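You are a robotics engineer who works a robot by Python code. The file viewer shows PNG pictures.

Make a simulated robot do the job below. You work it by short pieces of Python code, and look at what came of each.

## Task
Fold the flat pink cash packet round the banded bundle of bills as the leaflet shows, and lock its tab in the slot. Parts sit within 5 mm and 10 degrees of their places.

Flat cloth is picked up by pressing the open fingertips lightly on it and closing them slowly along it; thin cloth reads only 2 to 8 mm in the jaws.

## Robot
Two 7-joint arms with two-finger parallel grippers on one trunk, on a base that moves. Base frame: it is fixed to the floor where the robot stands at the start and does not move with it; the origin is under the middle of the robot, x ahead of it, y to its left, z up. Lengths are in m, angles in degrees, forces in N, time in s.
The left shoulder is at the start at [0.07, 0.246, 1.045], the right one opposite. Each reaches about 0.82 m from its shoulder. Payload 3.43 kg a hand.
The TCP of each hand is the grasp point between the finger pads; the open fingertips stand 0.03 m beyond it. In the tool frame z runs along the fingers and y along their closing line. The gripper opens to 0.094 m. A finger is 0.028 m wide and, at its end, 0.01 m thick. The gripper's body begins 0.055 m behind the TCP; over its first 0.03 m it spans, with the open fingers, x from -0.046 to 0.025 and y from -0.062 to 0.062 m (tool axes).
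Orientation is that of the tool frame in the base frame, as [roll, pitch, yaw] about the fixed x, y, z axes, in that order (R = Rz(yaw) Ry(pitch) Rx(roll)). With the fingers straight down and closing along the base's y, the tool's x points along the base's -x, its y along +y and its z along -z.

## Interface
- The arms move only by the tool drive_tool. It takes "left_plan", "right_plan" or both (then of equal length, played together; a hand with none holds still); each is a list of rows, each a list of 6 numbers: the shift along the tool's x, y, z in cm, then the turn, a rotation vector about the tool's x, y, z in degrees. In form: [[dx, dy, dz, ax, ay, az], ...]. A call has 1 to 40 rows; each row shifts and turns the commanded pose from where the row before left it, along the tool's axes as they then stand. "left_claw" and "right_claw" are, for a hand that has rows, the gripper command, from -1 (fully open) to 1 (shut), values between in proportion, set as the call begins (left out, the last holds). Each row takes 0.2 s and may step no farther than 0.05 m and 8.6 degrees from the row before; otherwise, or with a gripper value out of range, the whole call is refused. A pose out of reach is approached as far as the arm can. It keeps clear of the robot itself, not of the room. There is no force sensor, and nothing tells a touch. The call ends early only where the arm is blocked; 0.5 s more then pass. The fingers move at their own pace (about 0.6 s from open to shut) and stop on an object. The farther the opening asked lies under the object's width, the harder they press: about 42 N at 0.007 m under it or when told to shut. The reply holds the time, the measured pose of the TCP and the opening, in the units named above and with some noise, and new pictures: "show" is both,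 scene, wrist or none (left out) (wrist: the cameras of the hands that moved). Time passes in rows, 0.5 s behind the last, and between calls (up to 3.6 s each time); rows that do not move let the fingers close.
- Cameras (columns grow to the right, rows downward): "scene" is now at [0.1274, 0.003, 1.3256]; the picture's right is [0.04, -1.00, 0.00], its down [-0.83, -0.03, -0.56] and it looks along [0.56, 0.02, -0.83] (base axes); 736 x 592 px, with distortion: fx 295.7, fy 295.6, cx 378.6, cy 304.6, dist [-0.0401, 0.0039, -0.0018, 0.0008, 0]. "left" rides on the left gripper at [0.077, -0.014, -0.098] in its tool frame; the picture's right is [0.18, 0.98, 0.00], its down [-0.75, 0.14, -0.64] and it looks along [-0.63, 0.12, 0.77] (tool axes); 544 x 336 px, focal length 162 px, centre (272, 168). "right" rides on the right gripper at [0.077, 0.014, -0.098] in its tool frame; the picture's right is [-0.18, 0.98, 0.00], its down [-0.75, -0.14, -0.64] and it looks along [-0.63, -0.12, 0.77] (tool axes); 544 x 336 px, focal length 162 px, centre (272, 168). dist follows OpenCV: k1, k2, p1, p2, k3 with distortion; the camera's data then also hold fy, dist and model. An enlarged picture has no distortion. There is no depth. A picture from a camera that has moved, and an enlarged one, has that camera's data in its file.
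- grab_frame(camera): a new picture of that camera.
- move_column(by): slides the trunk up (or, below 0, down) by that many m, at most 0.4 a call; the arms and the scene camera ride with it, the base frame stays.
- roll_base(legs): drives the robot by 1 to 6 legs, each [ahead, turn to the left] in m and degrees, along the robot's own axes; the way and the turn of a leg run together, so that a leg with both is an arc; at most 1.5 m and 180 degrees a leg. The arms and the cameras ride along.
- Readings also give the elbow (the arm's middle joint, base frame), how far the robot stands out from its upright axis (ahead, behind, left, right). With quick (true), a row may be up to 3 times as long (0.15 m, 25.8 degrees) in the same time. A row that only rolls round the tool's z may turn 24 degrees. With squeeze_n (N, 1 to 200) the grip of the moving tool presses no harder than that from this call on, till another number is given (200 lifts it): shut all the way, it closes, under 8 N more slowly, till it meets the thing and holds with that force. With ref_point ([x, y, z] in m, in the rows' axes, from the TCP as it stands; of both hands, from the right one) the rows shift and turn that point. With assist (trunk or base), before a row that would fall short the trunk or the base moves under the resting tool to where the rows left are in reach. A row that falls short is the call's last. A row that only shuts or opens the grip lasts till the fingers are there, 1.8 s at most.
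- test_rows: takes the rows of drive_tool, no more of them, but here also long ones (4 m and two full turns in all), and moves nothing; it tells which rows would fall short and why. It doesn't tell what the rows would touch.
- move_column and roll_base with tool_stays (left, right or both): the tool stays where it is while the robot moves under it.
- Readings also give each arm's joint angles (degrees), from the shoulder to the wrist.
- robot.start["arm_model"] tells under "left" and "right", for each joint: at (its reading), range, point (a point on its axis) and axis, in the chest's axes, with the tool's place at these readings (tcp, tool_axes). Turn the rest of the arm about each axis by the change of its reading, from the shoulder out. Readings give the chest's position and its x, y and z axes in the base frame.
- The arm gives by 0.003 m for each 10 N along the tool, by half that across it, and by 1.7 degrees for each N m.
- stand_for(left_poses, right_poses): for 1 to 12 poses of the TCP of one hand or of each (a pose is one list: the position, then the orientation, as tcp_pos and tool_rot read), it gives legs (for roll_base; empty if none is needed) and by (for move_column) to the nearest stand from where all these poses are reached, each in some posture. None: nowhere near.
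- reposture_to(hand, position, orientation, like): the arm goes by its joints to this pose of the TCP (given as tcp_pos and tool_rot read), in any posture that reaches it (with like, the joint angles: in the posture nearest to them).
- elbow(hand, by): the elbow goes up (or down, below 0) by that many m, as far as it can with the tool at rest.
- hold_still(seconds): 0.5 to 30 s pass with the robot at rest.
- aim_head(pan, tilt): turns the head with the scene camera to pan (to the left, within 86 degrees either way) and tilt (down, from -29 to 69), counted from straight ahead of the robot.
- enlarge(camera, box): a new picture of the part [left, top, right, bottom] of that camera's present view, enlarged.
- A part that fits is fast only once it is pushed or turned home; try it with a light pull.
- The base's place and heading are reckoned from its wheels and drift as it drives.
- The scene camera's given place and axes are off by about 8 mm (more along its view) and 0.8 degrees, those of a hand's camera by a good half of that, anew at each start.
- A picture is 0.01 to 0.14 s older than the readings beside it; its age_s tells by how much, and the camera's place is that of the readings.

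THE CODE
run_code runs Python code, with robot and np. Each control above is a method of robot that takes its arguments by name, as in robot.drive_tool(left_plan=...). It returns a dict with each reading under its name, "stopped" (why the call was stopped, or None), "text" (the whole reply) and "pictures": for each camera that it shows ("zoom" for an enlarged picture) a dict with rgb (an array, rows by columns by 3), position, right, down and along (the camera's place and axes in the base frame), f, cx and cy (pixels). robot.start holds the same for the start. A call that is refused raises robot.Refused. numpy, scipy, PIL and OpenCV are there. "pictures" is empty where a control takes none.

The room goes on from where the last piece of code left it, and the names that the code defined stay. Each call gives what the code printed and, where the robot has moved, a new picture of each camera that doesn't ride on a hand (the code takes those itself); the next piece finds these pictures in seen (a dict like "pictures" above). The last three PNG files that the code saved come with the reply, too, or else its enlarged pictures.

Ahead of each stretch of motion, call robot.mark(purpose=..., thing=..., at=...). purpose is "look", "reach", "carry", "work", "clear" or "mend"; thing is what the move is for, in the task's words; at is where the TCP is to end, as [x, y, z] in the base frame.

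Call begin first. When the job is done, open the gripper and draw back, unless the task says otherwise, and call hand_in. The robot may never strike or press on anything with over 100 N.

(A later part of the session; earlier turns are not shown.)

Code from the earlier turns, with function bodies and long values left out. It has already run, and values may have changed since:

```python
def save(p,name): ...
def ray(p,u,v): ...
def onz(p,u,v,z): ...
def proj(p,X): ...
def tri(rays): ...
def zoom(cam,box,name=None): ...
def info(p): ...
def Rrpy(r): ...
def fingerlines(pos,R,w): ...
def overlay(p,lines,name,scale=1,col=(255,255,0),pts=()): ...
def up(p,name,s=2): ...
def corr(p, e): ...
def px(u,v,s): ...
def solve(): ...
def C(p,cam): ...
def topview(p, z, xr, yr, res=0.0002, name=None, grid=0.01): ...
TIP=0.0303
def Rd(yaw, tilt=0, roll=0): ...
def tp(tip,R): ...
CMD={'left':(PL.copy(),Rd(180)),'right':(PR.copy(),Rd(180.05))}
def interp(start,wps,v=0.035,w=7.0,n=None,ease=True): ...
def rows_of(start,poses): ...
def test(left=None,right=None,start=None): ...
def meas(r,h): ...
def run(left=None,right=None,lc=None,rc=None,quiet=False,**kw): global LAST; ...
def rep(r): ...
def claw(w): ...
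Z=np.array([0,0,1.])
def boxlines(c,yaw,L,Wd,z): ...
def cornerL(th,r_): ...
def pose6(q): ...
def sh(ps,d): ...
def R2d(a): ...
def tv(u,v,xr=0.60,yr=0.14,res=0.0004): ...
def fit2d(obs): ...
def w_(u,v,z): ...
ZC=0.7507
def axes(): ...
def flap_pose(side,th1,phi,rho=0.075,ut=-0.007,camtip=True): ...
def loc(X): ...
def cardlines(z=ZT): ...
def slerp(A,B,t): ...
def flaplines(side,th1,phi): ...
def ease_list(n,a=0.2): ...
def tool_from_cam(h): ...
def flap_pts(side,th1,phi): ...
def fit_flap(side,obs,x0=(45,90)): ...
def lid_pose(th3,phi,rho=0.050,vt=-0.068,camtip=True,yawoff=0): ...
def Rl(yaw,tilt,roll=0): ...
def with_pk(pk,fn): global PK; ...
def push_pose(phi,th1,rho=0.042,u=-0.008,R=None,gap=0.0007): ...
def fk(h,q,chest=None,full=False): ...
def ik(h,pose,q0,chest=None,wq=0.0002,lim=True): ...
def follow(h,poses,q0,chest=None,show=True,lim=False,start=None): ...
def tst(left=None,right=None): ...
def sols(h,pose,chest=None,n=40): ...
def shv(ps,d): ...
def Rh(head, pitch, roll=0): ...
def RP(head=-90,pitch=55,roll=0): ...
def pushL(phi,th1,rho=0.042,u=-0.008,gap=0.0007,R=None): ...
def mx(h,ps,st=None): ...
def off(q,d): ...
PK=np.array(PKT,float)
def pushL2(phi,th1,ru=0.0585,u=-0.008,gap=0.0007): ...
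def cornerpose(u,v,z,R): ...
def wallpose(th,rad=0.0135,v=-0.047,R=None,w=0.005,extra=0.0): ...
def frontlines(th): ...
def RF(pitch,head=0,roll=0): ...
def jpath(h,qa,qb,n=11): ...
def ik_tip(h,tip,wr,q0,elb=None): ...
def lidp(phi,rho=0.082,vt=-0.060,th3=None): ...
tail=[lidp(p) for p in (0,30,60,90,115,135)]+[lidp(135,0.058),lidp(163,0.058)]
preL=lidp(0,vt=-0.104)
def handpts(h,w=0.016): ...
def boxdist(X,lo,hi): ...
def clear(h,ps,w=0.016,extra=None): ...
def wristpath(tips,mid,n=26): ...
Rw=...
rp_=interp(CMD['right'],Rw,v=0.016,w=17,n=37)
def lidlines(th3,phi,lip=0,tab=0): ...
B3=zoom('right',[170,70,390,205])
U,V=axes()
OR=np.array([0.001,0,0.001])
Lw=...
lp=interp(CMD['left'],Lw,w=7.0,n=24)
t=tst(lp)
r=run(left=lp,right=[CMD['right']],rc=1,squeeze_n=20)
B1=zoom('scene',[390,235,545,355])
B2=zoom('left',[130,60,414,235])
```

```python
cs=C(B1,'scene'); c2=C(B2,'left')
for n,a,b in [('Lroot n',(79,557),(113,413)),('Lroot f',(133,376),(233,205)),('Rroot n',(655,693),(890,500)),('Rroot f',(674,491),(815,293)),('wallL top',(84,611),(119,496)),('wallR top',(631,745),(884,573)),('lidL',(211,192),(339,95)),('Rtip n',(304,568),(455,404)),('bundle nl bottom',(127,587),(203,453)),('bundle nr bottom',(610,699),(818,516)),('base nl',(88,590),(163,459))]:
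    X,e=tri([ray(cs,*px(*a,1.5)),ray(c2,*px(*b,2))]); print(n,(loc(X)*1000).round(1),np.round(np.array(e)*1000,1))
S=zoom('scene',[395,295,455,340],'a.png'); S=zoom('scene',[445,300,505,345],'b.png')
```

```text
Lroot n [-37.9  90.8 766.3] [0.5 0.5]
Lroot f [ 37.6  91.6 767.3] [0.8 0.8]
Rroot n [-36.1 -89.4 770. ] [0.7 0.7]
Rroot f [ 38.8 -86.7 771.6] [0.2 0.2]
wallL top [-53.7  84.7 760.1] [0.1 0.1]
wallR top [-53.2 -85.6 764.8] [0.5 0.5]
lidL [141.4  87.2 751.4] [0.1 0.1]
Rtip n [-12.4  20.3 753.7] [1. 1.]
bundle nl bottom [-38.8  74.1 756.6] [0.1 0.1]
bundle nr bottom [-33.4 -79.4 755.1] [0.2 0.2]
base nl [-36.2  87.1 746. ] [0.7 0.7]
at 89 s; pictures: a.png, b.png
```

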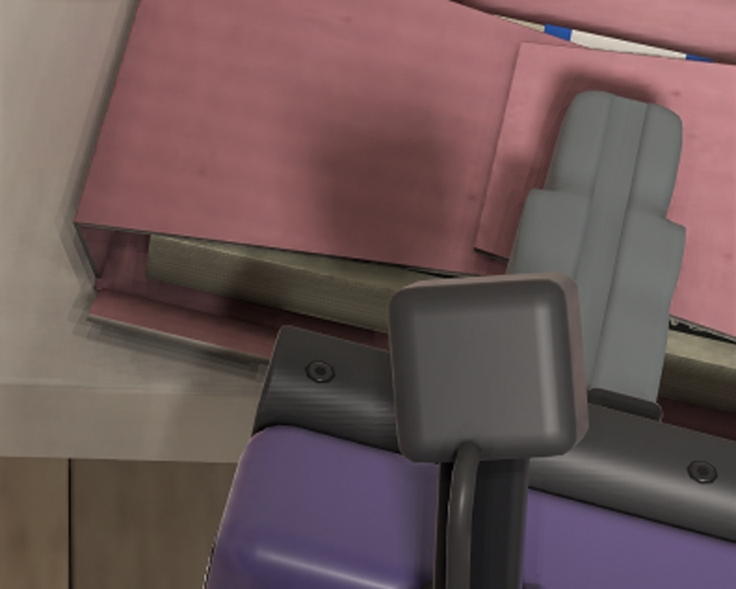

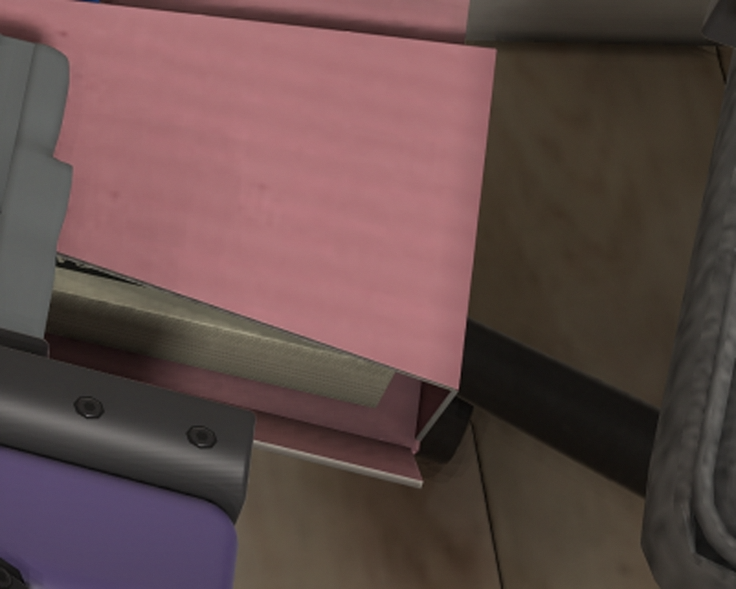

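```python
Sb=C(S,'scene'); Sa=C(zoom('scene',[395,295,455,340]),'scene')
for n,p,a,z in [('Lroot n',Sa,(77,222),0.7695),('base nl',Sa,(97,289),0.751),('bundle nl bot',Sa,(148,277),0.7514),('Rtip n',Sa,(476,248),0.7705),('Rtip f',Sa,(520,43),0.7705),('wallL',Sa,(89,319),0.766),
   ('Rroot n',Sb,(458,387),0.7715),('Rroot f',Sb,(496,49),0.7715),('base nr',Sb,(417,451),0.751),('bundle nr bot',Sb,(381,406),0.7514),('bundle nr top',Sb,(393,371),0.7655),('wallR',Sb,(421,485),0.766)]:
    print(n,(loc(onz(p,*a,z))*1000).round(1))
for n,a,z in [('Lroot f',(133,376),0.7695),('lidL',(211,192),0.7514),('lipL',(252,172),.7514),('tabL',(422,192),.7514),('tabR',(488,207),.7514)]: print(n,(loc(onz(cs,*px(*a,1.5),z))*1000).round(1))
for n,a,z in [('Lroot n',(113,413),0.7695),('Lroot f',(233,205),0.7695),('base nl',(163,459),.751),('Rroot n',(890,500),.7715),('Rroot f',(815,293),.7715),('base nr',(836,538),.751)]: print('L',n,(loc(onz(c2,*px(*a,2),z))*1000).round(1))
```

```text
Lroot n [-40.8  90.1 769.5]
base nl [-42.2  84.9 751. ]
bundle nl bot [-37.2  76.4 751.4]
Rtip n [-25.6  19.5 770.5]
Rtip f [ 21.7  20.8 770.5]
wallL [-58.   83.1 766. ]
Rroot n [-36.9 -88.4 771.5]
Rroot f [ 38.3 -87.1 771.5]
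base nr [-39.1 -87.  751. ]
bundle nr bot [-32.  -79.6 751.4]
bundle nr top [-33.1 -78.2 765.5]
wallR [-55.  -85.5 766. ]
Lroot f [ 35.1  91.8 769.5]
lidL [141.3  87.3 751.4]
lipL [155.6  74.9 751.4]
tabL [164.   12.5 751.4]
tabR [163.7 -11.9 751.4]
L Lroot n [-39.4  88.9 769.5]
L Lroot f [ 35.7  89.8 769.5]
L base nl [-38.3  84.7 751. ]
L Rroot n [-36.3 -88.3 771.5]
L Rroot f [ 38.6 -86.8 771.5]
L base nr [-36.7 -86.  751. ]
at 89 s; pictures: 259_zoom.png
```

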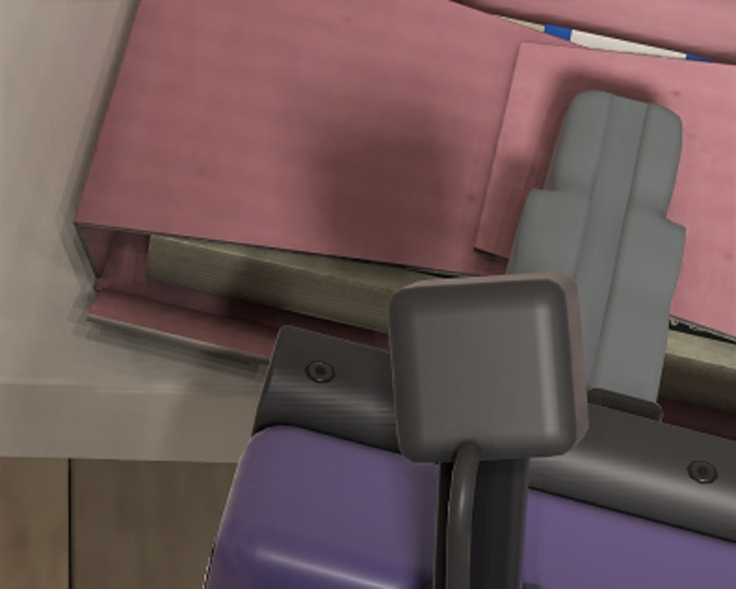

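```python
U,V=axes(); PK[:2]+=(-0.001*U-0.0011*V)[:2]; PK[2]+=1.1; U,V=axes(); print(PK)
def lidT(th3,phi):
    U,V=axes(); f=lambda a:np.cos(np.radians(a))*U+np.sin(np.radians(a))*Z
    H4=np.r_[PK[:2],0.751]+0.0397*U+0.022*f(th3)
    return H4,np.c_[f(phi),V,f(phi+90)]
def th3of(phi): return phi/2 if phi<=90 else min(91,45+(phi-90)*46/42)
o,B=lidT(0,0); G=(B.T@(CMD['right'][0]-o),B.T@CMD['right'][1])
def lidgrip(phi,th3=None,d=(0,0,0)):
    o,B=lidT(th3of(phi) if th3 is None else th3,phi); return (o+B@(G[0]+np.array(d)),B@G[1])
print((G[0]+TIP*G[1][:,2])*1000)
rr=[lidgrip(p) for p in 135*ease_list(20,0.15)]
lpress=off(CMD['left'],[0,0,-0.0025])
print(mx('right',rr),tst([lpress],rr))
robot.mark(purpose='work',thing='back wall and lid of the packet',at=rr[-1][0].round(4).tolist())
r=run(left=[lpress],right=[CMD['right']]+rr)
B1=zoom('scene',[390,245,545,365])
overlay(C(B1,'scene'),frontlines(50)+lidlines(91,135),'a.png',1.5)
B2=zoom('left',[130,40,414,215]); overlay(C(B2,'left'),lidlines(91,135),'b.png',2)
B3=zoom('right',[150,30,410,190]); overlay(C(B3,'right'),lidlines(91,135),'c.png',2)
```

```text
[  0.3897153   -0.12606252 -13.9       ]
[ 82.81332067 -61.42678732   0.7       ]
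(np.float64(1.34), np.float64(7.94)) every row is in reach
left tip [ 0.3837 -0.1245  0.7828] err mm [-2.4 -0.6  1. ] deg [ 0.1 -0.4  0.1] w 0.0 q [71.5, 4.9, 67.9, 102.0, -160.4, -104.2, -39.9]
right tip [ 0.3565 -0.182   0.8304] err mm [ 0.7 -1.1 -0.7] deg [-0.3 -0.6 -0.3] w 0.0004 q [73.3, 69.0, 69.9, 94.3, 40.3, -77.3, 22.4]
t 93.3 chest [-0.1132, 0.0012, 1.045]
at 93 s; pictures: scene, a.png, b.png, c.png
```

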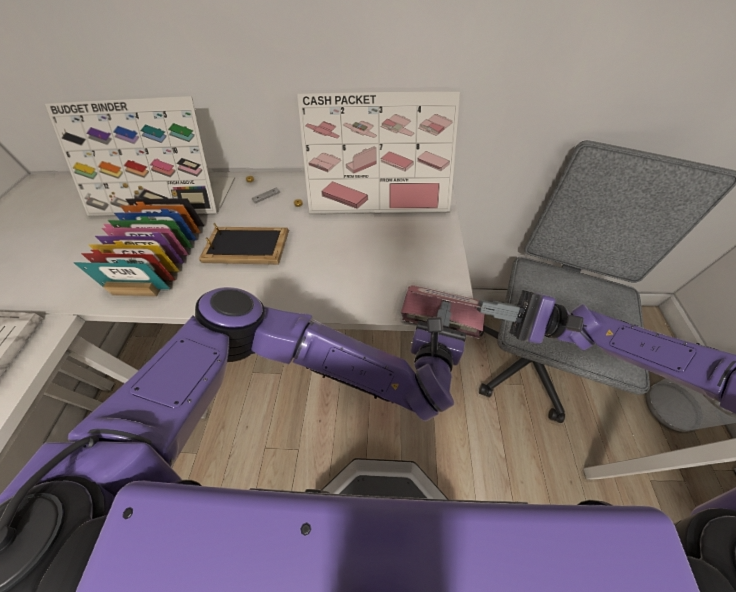

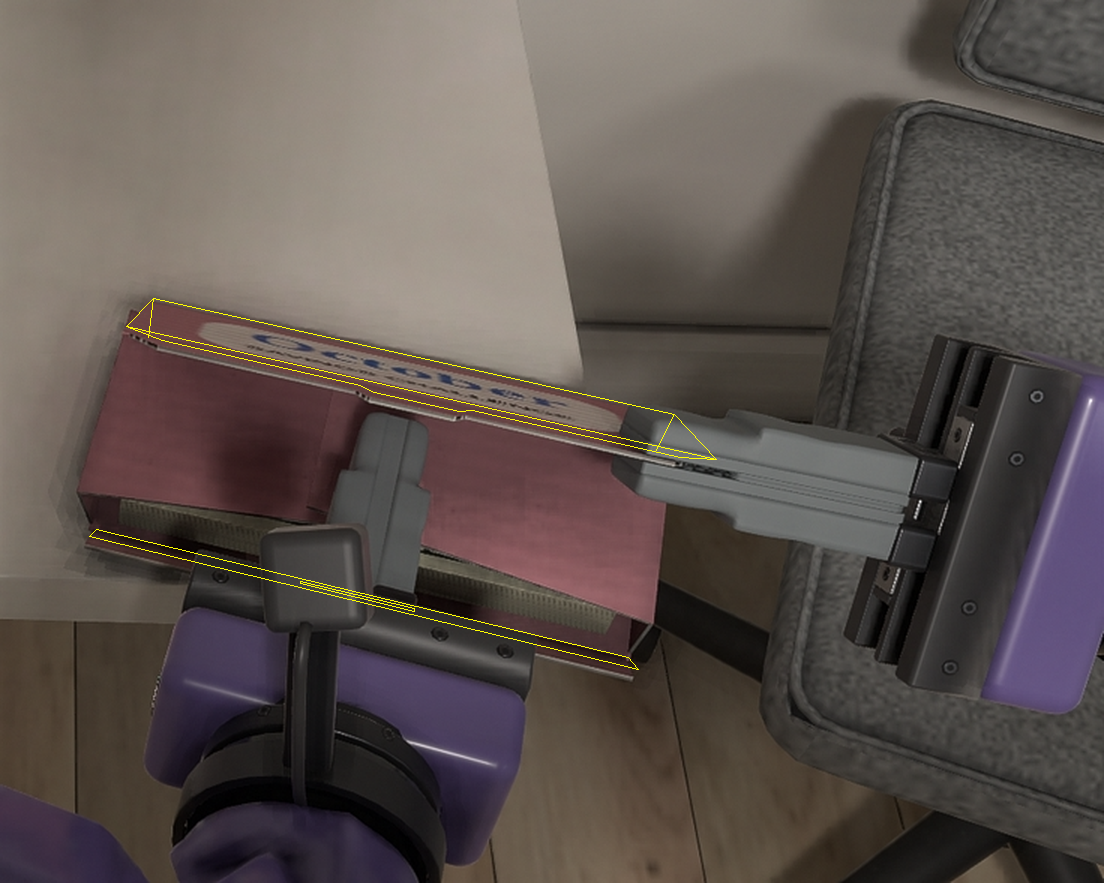

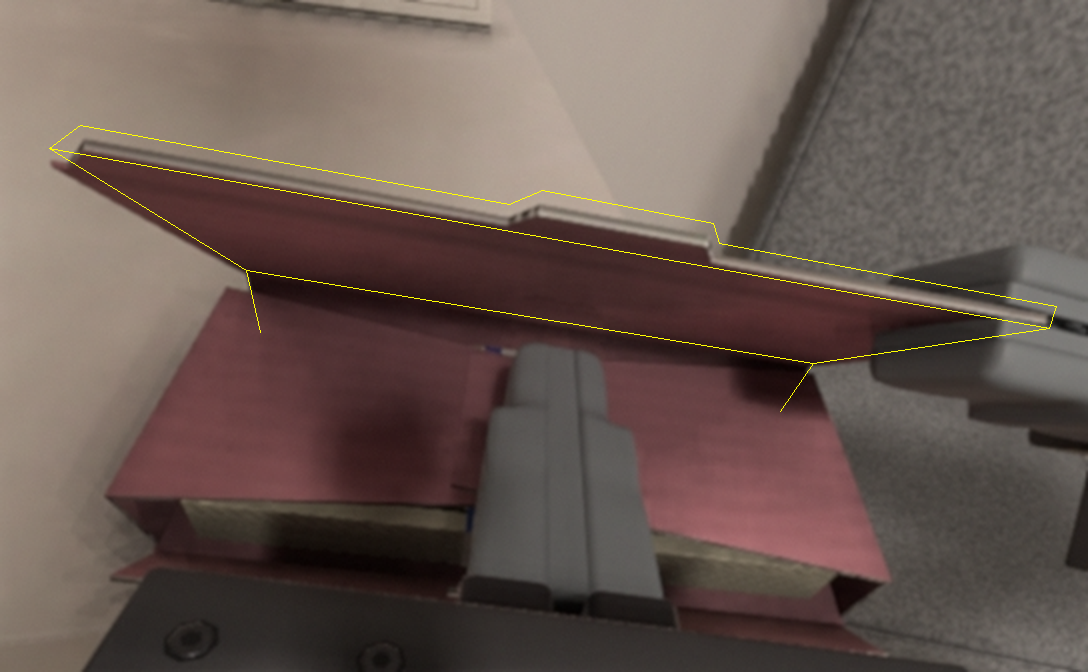

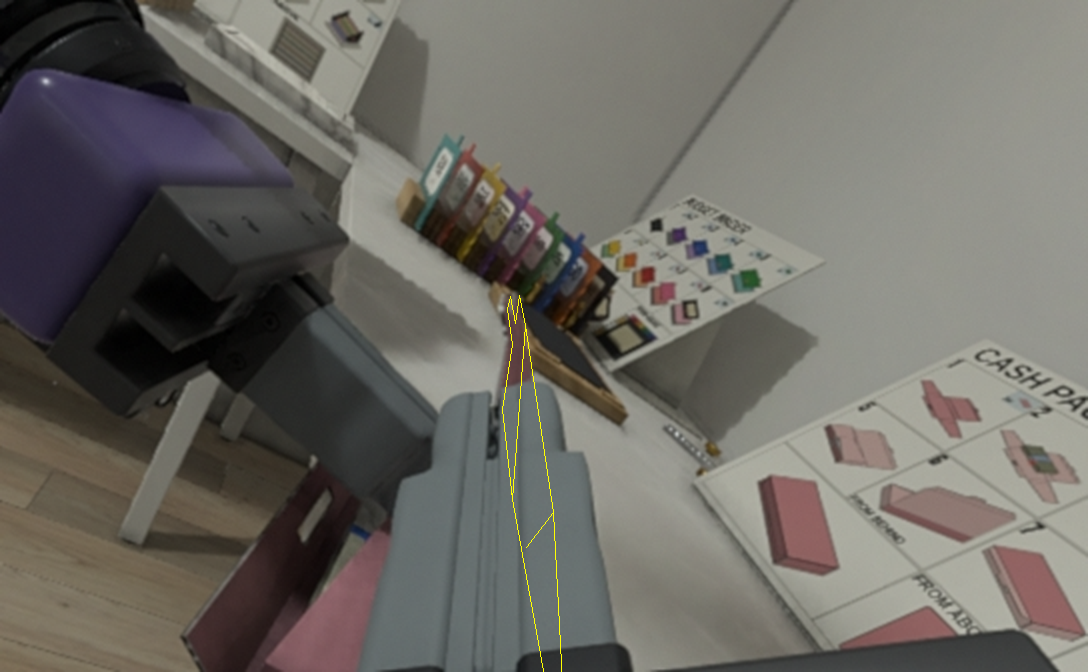

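```python
RLf2=RP(0,12)
Lw=[cornerpose(-0.014,0.0,0.776,RLf2),cornerpose(-0.040,0.012,0.781,RLf2),cornerpose(-0.046,0.075,0.779,RLf2),cornerpose(-0.036,0.110,0.772,RLf2),cornerpose(-0.020,0.110,0.7642,RLf2)]
lp=interp(CMD['left'],Lw,v=0.018)
t=tst(lp); print(t,len(lp),mx('left',lp)); assert t.startswith('every')
robot.mark(purpose='reach',thing='left wall of the packet',at=lp[-1][0].round(4).tolist())
r=run(left=lp)
B1=zoom('scene',[385,265,505,360])
overlay(C(B1,'scene'),frontlines(50)+lidlines(91,135)+flaplines(1,90,172)+flaplines(-1,90,170),'a.png',1.5)
B2=zoom('left',[200,60,484,235]); overlay(C(B2,'left'),lidlines(91,135)+flaplines(1,90,172),'b.png',2)
```

```text
every row is in reach 13 (np.float64(1.7), np.float64(0.8))
left tip [ 0.3977 -0.0158  0.778 ] err mm [-1.9 -0.6  0.1] deg [ 0.  -0.1  0.1] w 0.0 q [97.7, 8.0, 43.2, 116.1, -148.7, -105.5, -12.2]
right tip [ 0.3564 -0.1814  0.8301] err mm [ 0.6 -0.5 -0.9] deg [-0.1 -0.4 -0.2] w 0.0004 q [72.0, 69.2, 71.9, 94.3, 39.4, -77.1, 23.2]
t 96.4 chest [-0.112, 0.0003, 1.0434]
at 96 s; pictures: scene, a.png, b.png
```

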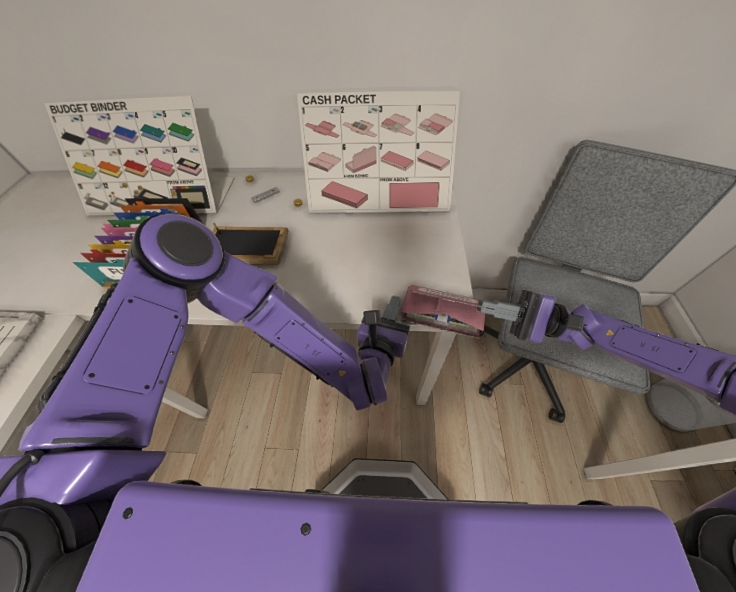

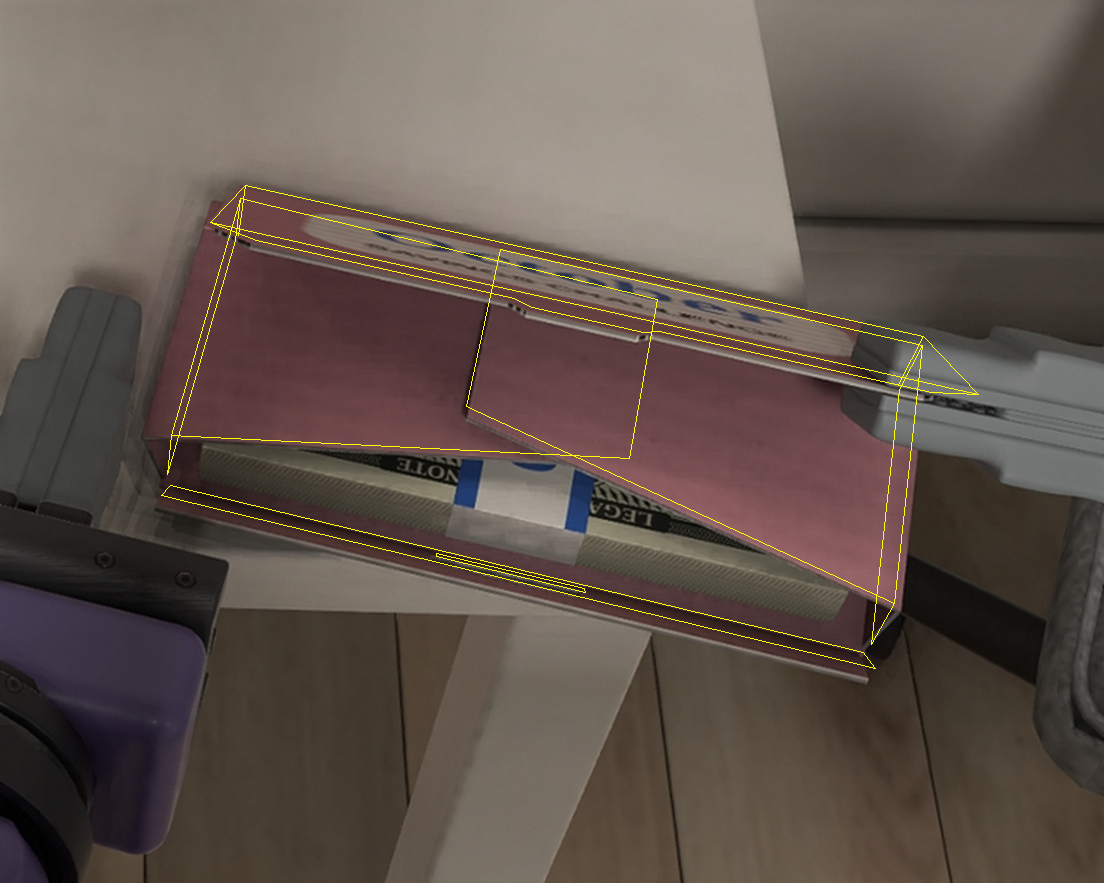

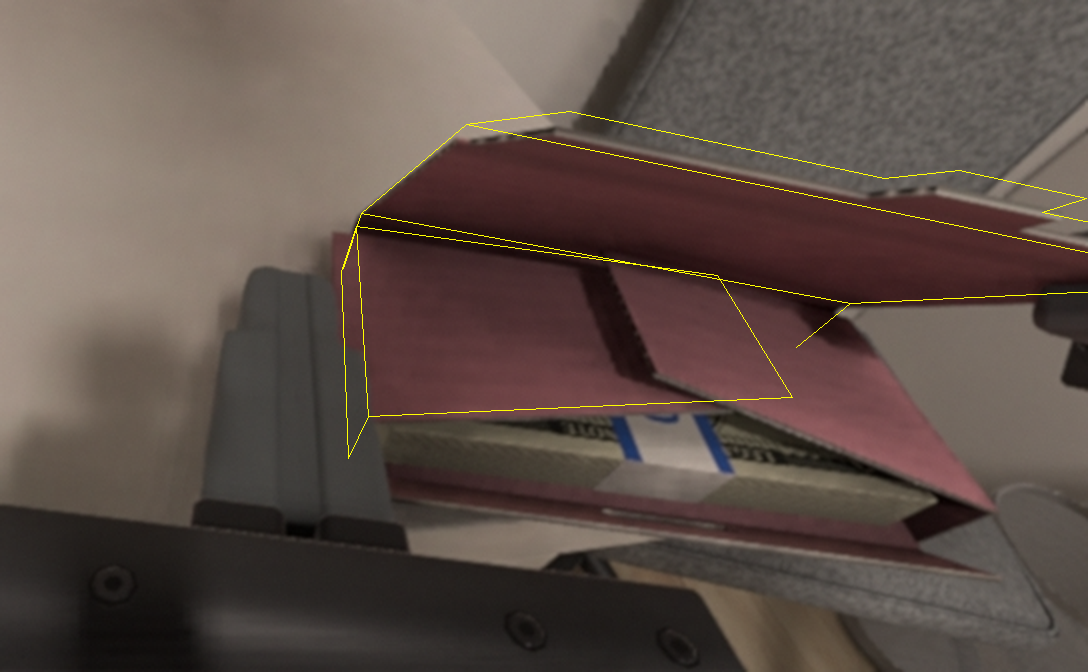

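```python
PKlid=PK.copy()
U,V=axes(); PK[:2]+=(-0.0025*U+0.0003*V)[:2]
pin=cornerpose(-0.0175,0.0935,0.7640,RLf2)
robot.mark(purpose='work',thing='left wall of the packet, creased upright',at=pin[0].round(4).tolist())
r=run(left=interp(CMD['left'],[pin],n=6))
B1=zoom('scene',[385,265,505,360])
overlay(C(B1,'scene'),frontlines(50)+flaplines(1,90,172)+boxlines(PK[:2],PK[2],.066,.156,0.7655),'a.png',1.5)
```

```text
left tip [ 0.395  -0.0287  0.777 ] err mm [-0.7  2.2 -0.7] deg [ 0.2 -0.1  0.2] w 0.0 q [96.4, 5.8, 44.7, 114.5, -146.8, -106.6, -12.7]
right tip [ 0.3564 -0.1814  0.8301] err mm [ 0.6 -0.5 -0.9] deg [-0.1 -0.4 -0.2] w 0.0004 q [72.0, 69.2, 71.8, 94.3, 39.4, -77.2, 23.2]
t 97.8 chest [-0.112, 0.0004, 1.0433]
at 98 s; pictures: scene, a.png
```

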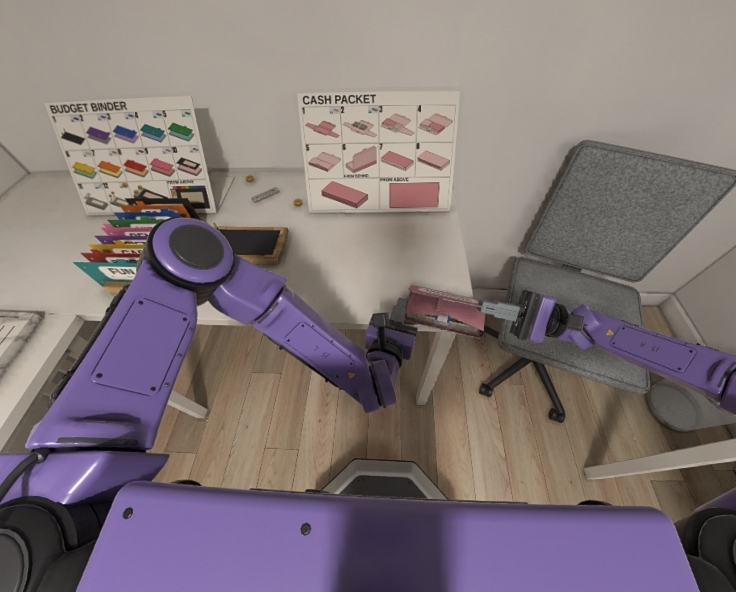

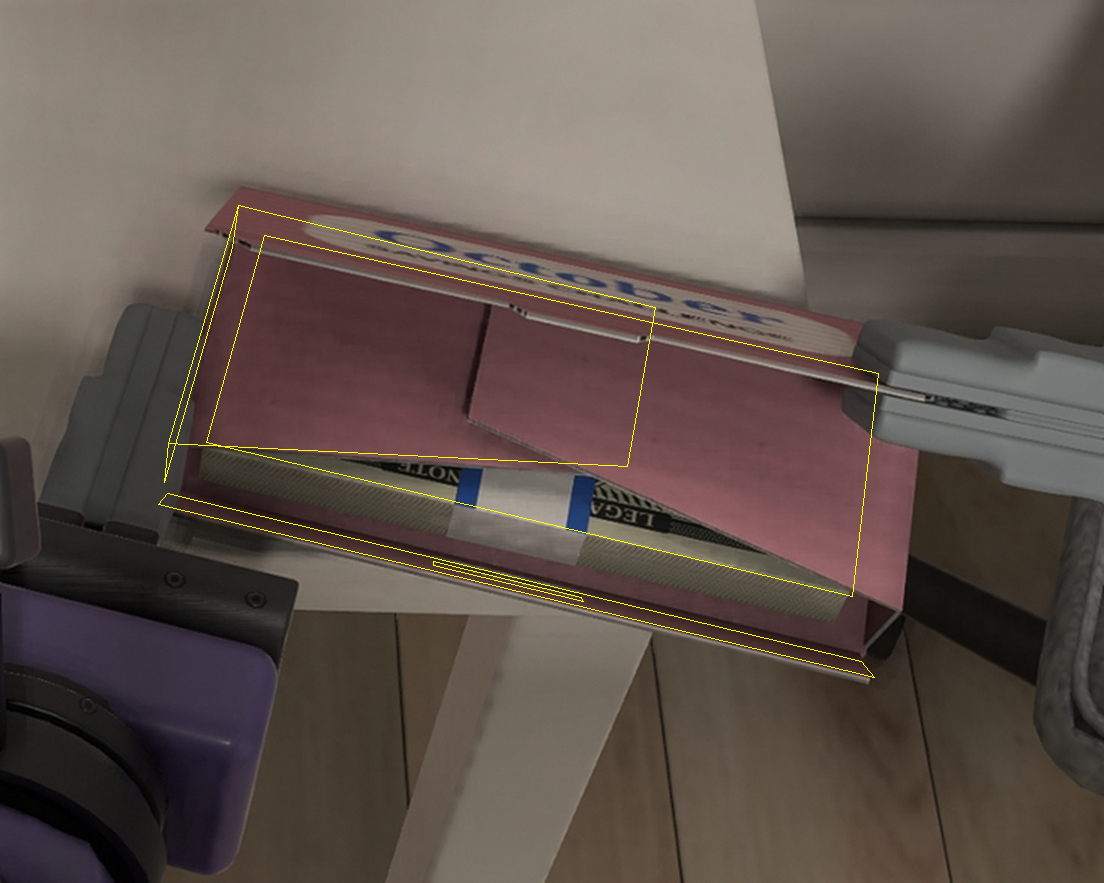

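```python
pin2=off(pin,-0.0028*V)
RT=RP(0,10)
def lidpt(s_,phi=135,th3=91,lip=0):
    o,B=with_pk(PKlid,lambda:lidT(th3,phi)); return o+B[:,0]*s_
crease=lidpt(0.095)-0.002*U-0.001*Z
print((loc(crease)*1000).round(1))
cu,cv_,cz=loc(crease)
pre_t=cornerpose(cu-0.020,0.0,cz+0.014,RT)
lp=[off(pin,-0.0018*V),pin2,pin2]+interp(pin2,[cornerpose(-0.020,0.106,0.766,RLf2),cornerpose(-0.050,0.104,0.785,RLf2),cornerpose(-0.066,0.055,0.825,RT),pre_t],v=0.018)
t=tst(lp); print(t,len(lp),mx('left',lp)); assert t.startswith('every')
r=run(left=lp[:3],quiet=True)
robot.mark(purpose='reach',thing='tab of the packet',at=lp[-1][0].round(4).tolist())
r=run(left=lp[3:])
B1=zoom('scene',[385,265,505,360])
overlay(C(B1,'scene'),frontlines(50)+flaplines(1,90,172)+boxlines(PK[:2],PK[2],.066,.156,0.7655),'a.png',1.5)
B2=zoom('left',[170,70,390,205]); up(B2,'b.png')
B3=zoom('right',[190,50,350,150]); up(B3,'c.png')
```

```text
[-2.740e+01 -3.000e-01  8.392e+02]
every row is in reach 18 (np.float64(1.73), np.float64(0.46))
left tip [ 0.3419 -0.1136  0.8667] err mm [-1.9  0.8 -0.3] deg [ 0.1  0.1 -0. ] w 0.0 q [95.3, -0.8, 63.4, 117.0, -130.2, -121.7, -19.6]
right tip [ 0.3564 -0.1814  0.8301] err mm [ 0.6 -0.5 -0.9] deg [-0.1 -0.4 -0.2] w 0.0004 q [72.2, 69.3, 71.8, 94.5, 39.3, -77.0, 23.3]
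t 102.0 chest [-0.1124, 0.0004, 1.0432]
at 102 s; pictures: scene, a.png, b.png, c.png
```

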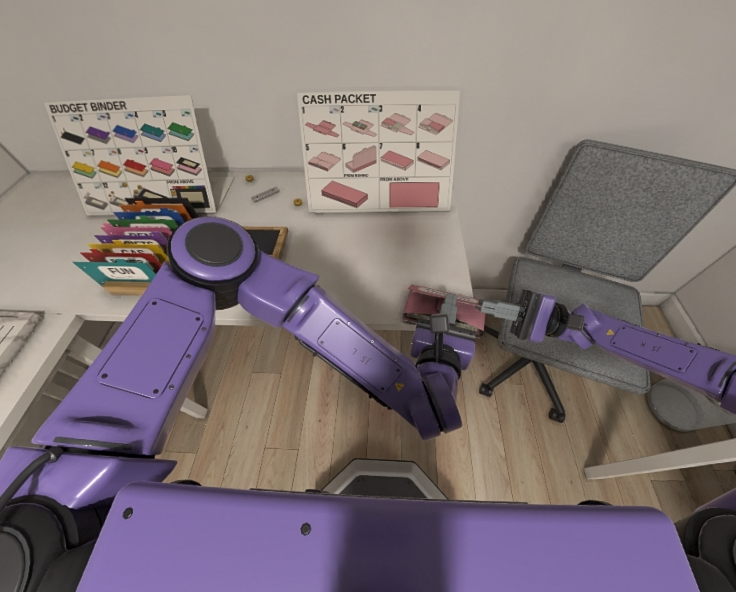

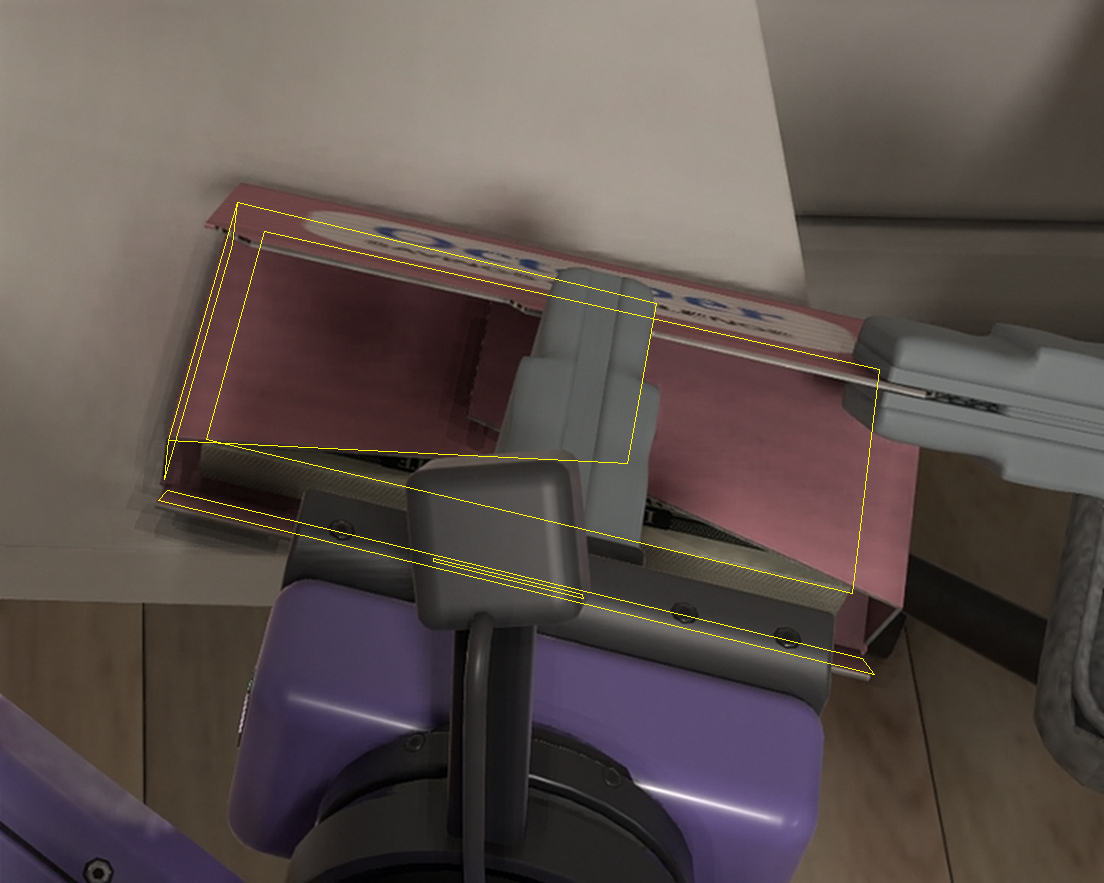

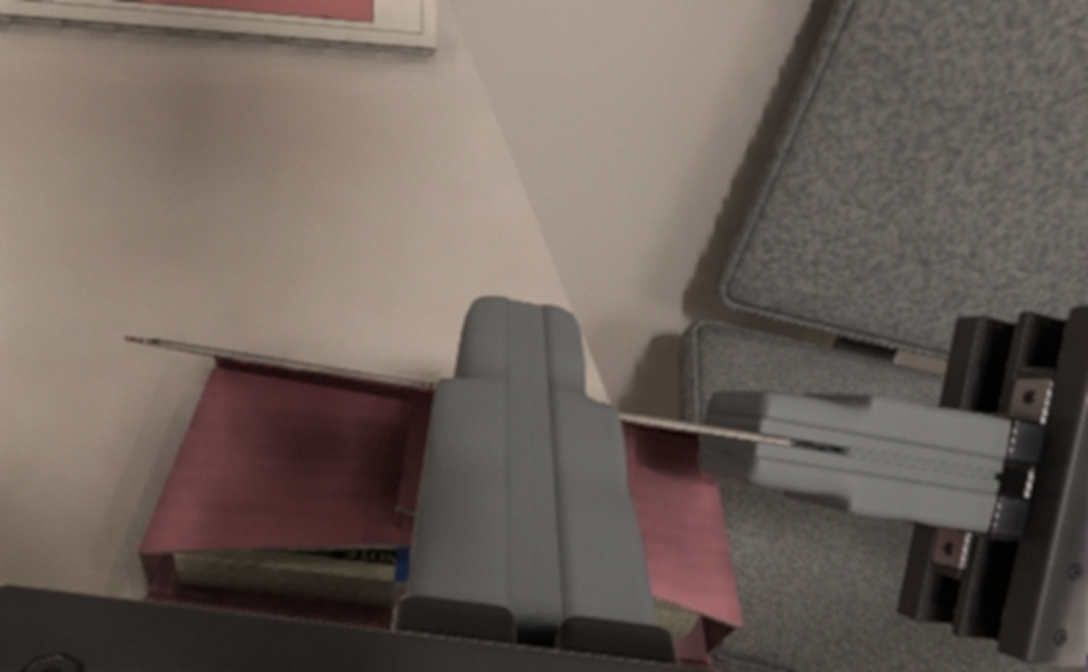

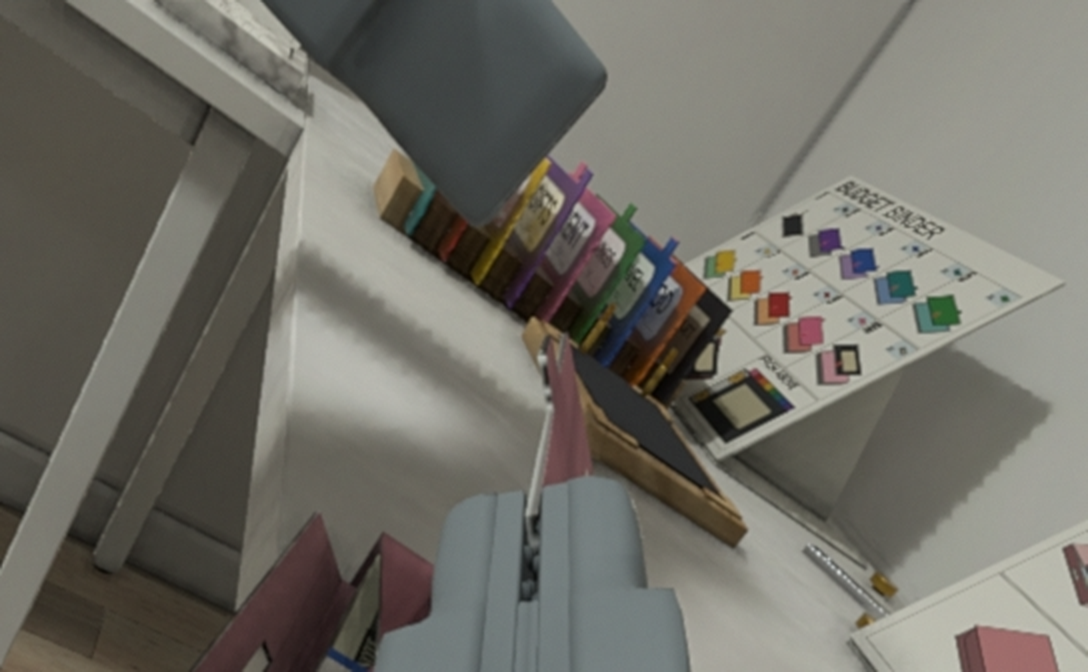

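```python
def onv(p,u,v,vv):
    U,V=axes(); o,d=ray(p,u,v); t=(vv-(o-np.r_[PK[:2],0])@V)/(d@V); return o+t*d
B3=zoom('right',[235,55,305,125]); up(B3,'c.png',2.5); print(B3['rgb'].shape)
c3=C(B3,'right')
pL,RLm=meas(r,'left')
print('L lower corner',(loc(pL+TIP*RLm[:,2]-0.014*RLm[:,0])*1000).round(1))
ll_=with_pk(PKlid,lambda:lidlines(91,135))
overlay(c3,fingerlines(pL,RLm,0.0018)+ll_,'b.png',2.5)
```

```text
(336, 544, 3)
L lower corner [-4.940e+01  3.000e-01  8.529e+02]
at 102 s; pictures: c.png, b.png
```

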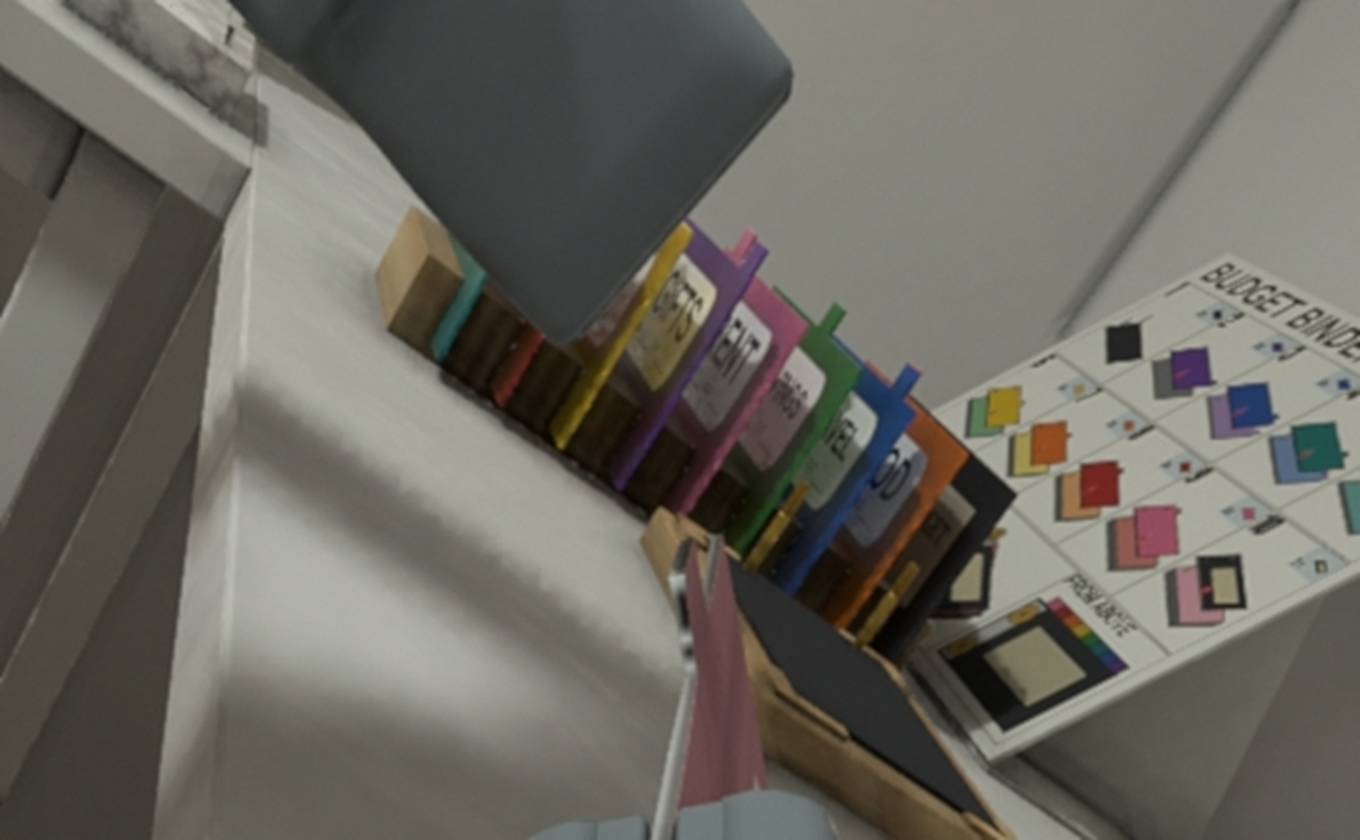

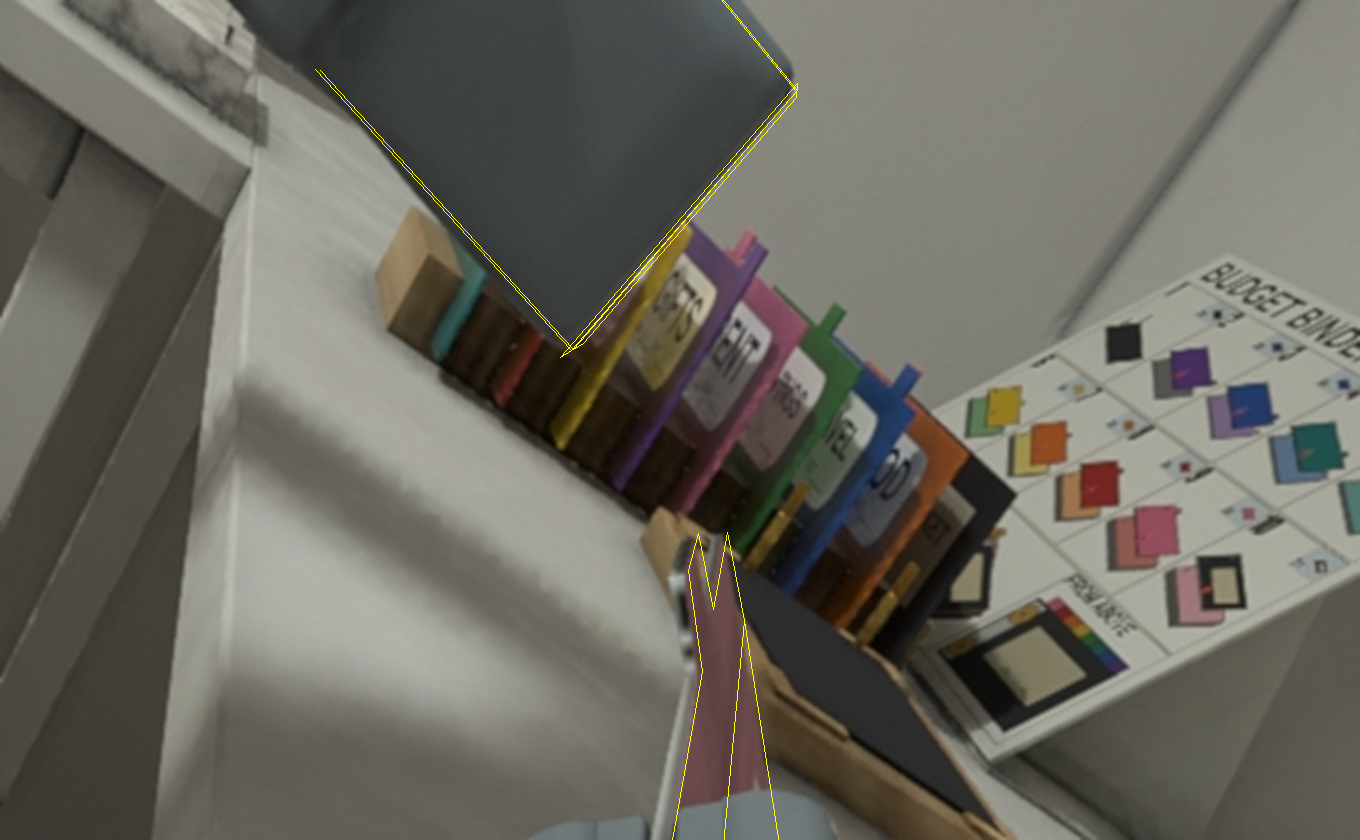

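```python
cr=loc(onv(c3,*px(690,673,2.5),-0.0163)); tt=loc(onv(c3,*px(676,575,2.5),-0.0123)); lc_=loc(onv(c3,*px(565,352,2.5),-0.004))
print(cr*1000,tt*1000,lc_*1000, 'cmd corner',loc(CMD['left'][0]+TIP*RT[:,2]-0.014*RT[:,0])*1000)
```

```text
[-26.18025914 -16.3        839.08405119] [-31.71644432 -12.3        844.5375317 ] [-49.9655203   -4.         852.86141953] cmd corner [-4.73590972e+01 -7.03452680e-15  8.53171794e+02]
at 102 s; pictures: none, as the robot has not moved
```

```python
OL=np.array([0.0022,0.0003])
def cp(du,dz,pitch=10,C0=None,v=0.0):
    C0=(cr[0],cr[2]) if C0 is None else C0
    return cornerpose(C0[0]+du/1000+OL[0],v,C0[1]+dz/1000+OL[1],RP(0,pitch))
robot.mark(purpose='work',thing='tab of the packet, creased inward',at=cp(-2.2,-8.5,0)[0].round(4).tolist())
r=run(left=interp(CMD['left'],[cp(-4,11),cp(-1.5,7.5),cp(-2.2,2.0)],n=7))
def look3(name='c.png',box=(235,70,305,130),s=2.5):
    p=zoom('right',list(box)); up(p,name,s); return C(p,'right')
c3=look3()
```

```text
left tip [ 0.3627 -0.1189  0.8542] err mm [-1.6  0.5 -0.9] deg [0.  0.  0.1] w 0.0 q [95.7, -1.8, 61.3, 112.4, -133.7, -115.7, -21.2]
right tip [ 0.3564 -0.1813  0.8299] err mm [ 0.6 -0.4 -1.2] deg [-0.2 -0.6 -0.2] w 0.0004 q [72.1, 69.3, 71.8, 94.4, 39.2, -77.0, 23.2]
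t 103.7 chest [-0.1125, 0.0005, 1.0436]
at 104 s; pictures: scene, c.png
```

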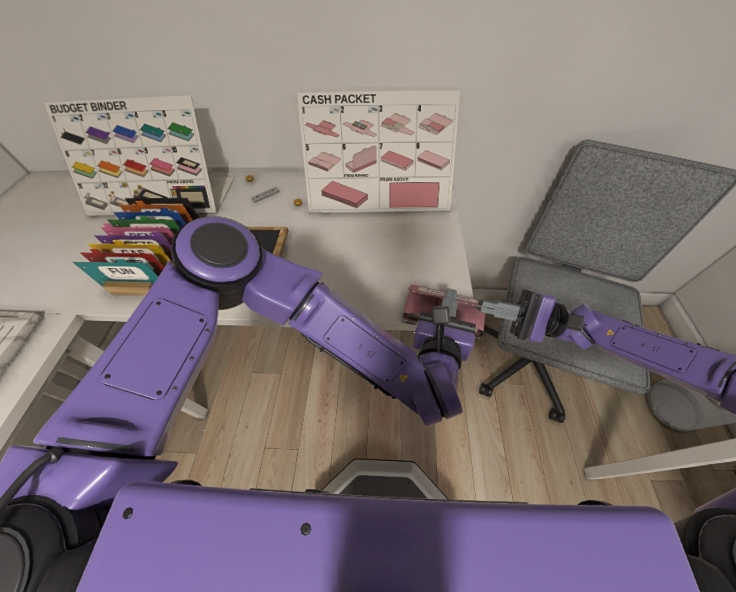

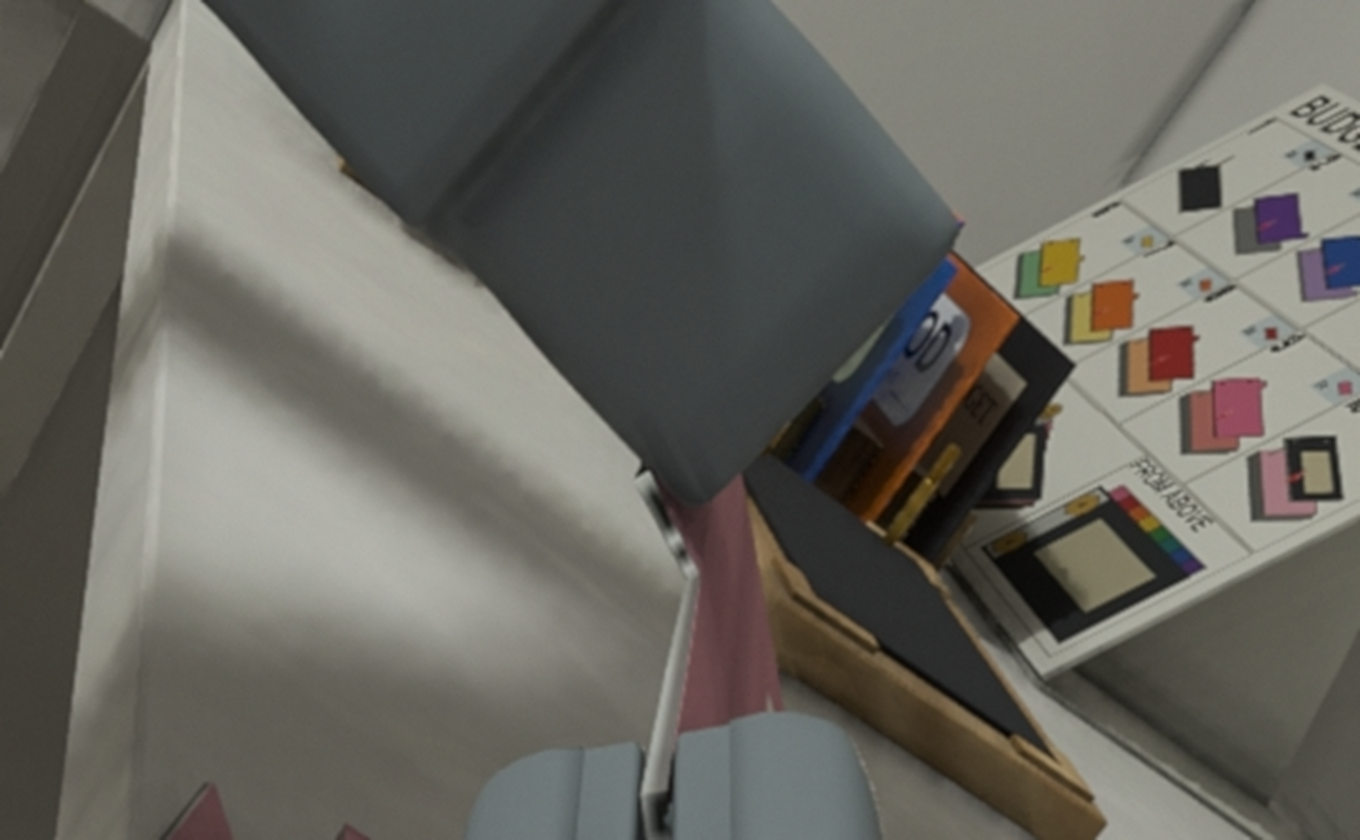

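```python
def m3(u,v,vv,s=2.5): return (loc(onv(c3,*px(u,v,s),vv))*1000).round(1)
print('crease',m3(692,573,-0.0163),'tip',m3(643,482,-0.0123),'corner',m3(695,518,-0.004))
r=run(left=interp(CMD['left'],[cp(-3.6,0.2),cp(-4.6,-1.5,8),cp(-4.6,-3.6,6)],n=5))
c3=look3()
```

```text
crease [-26.4 -16.3 839. ] tip [-33.  -12.3 841.5] corner [-27.7  -4.  840.4]
left tip [ 0.3591 -0.1182  0.8503] err mm [-1.9  0.5  0.6] deg [ 0.2 -0.2 -0.1] w 0.0 q [93.7, -3.1, 58.8, 111.5, -136.4, -120.2, -17.4]
right tip [ 0.3565 -0.1813  0.8299] err mm [ 0.7 -0.4 -1.2] deg [-0.2 -0.4 -0.2] w 0.0004 q [72.1, 69.3, 71.8, 94.4, 39.2, -77.0, 23.2]
t 105.3 chest [-0.1125, 0.0005, 1.0435]
at 105 s; pictures: scene, c.png
```

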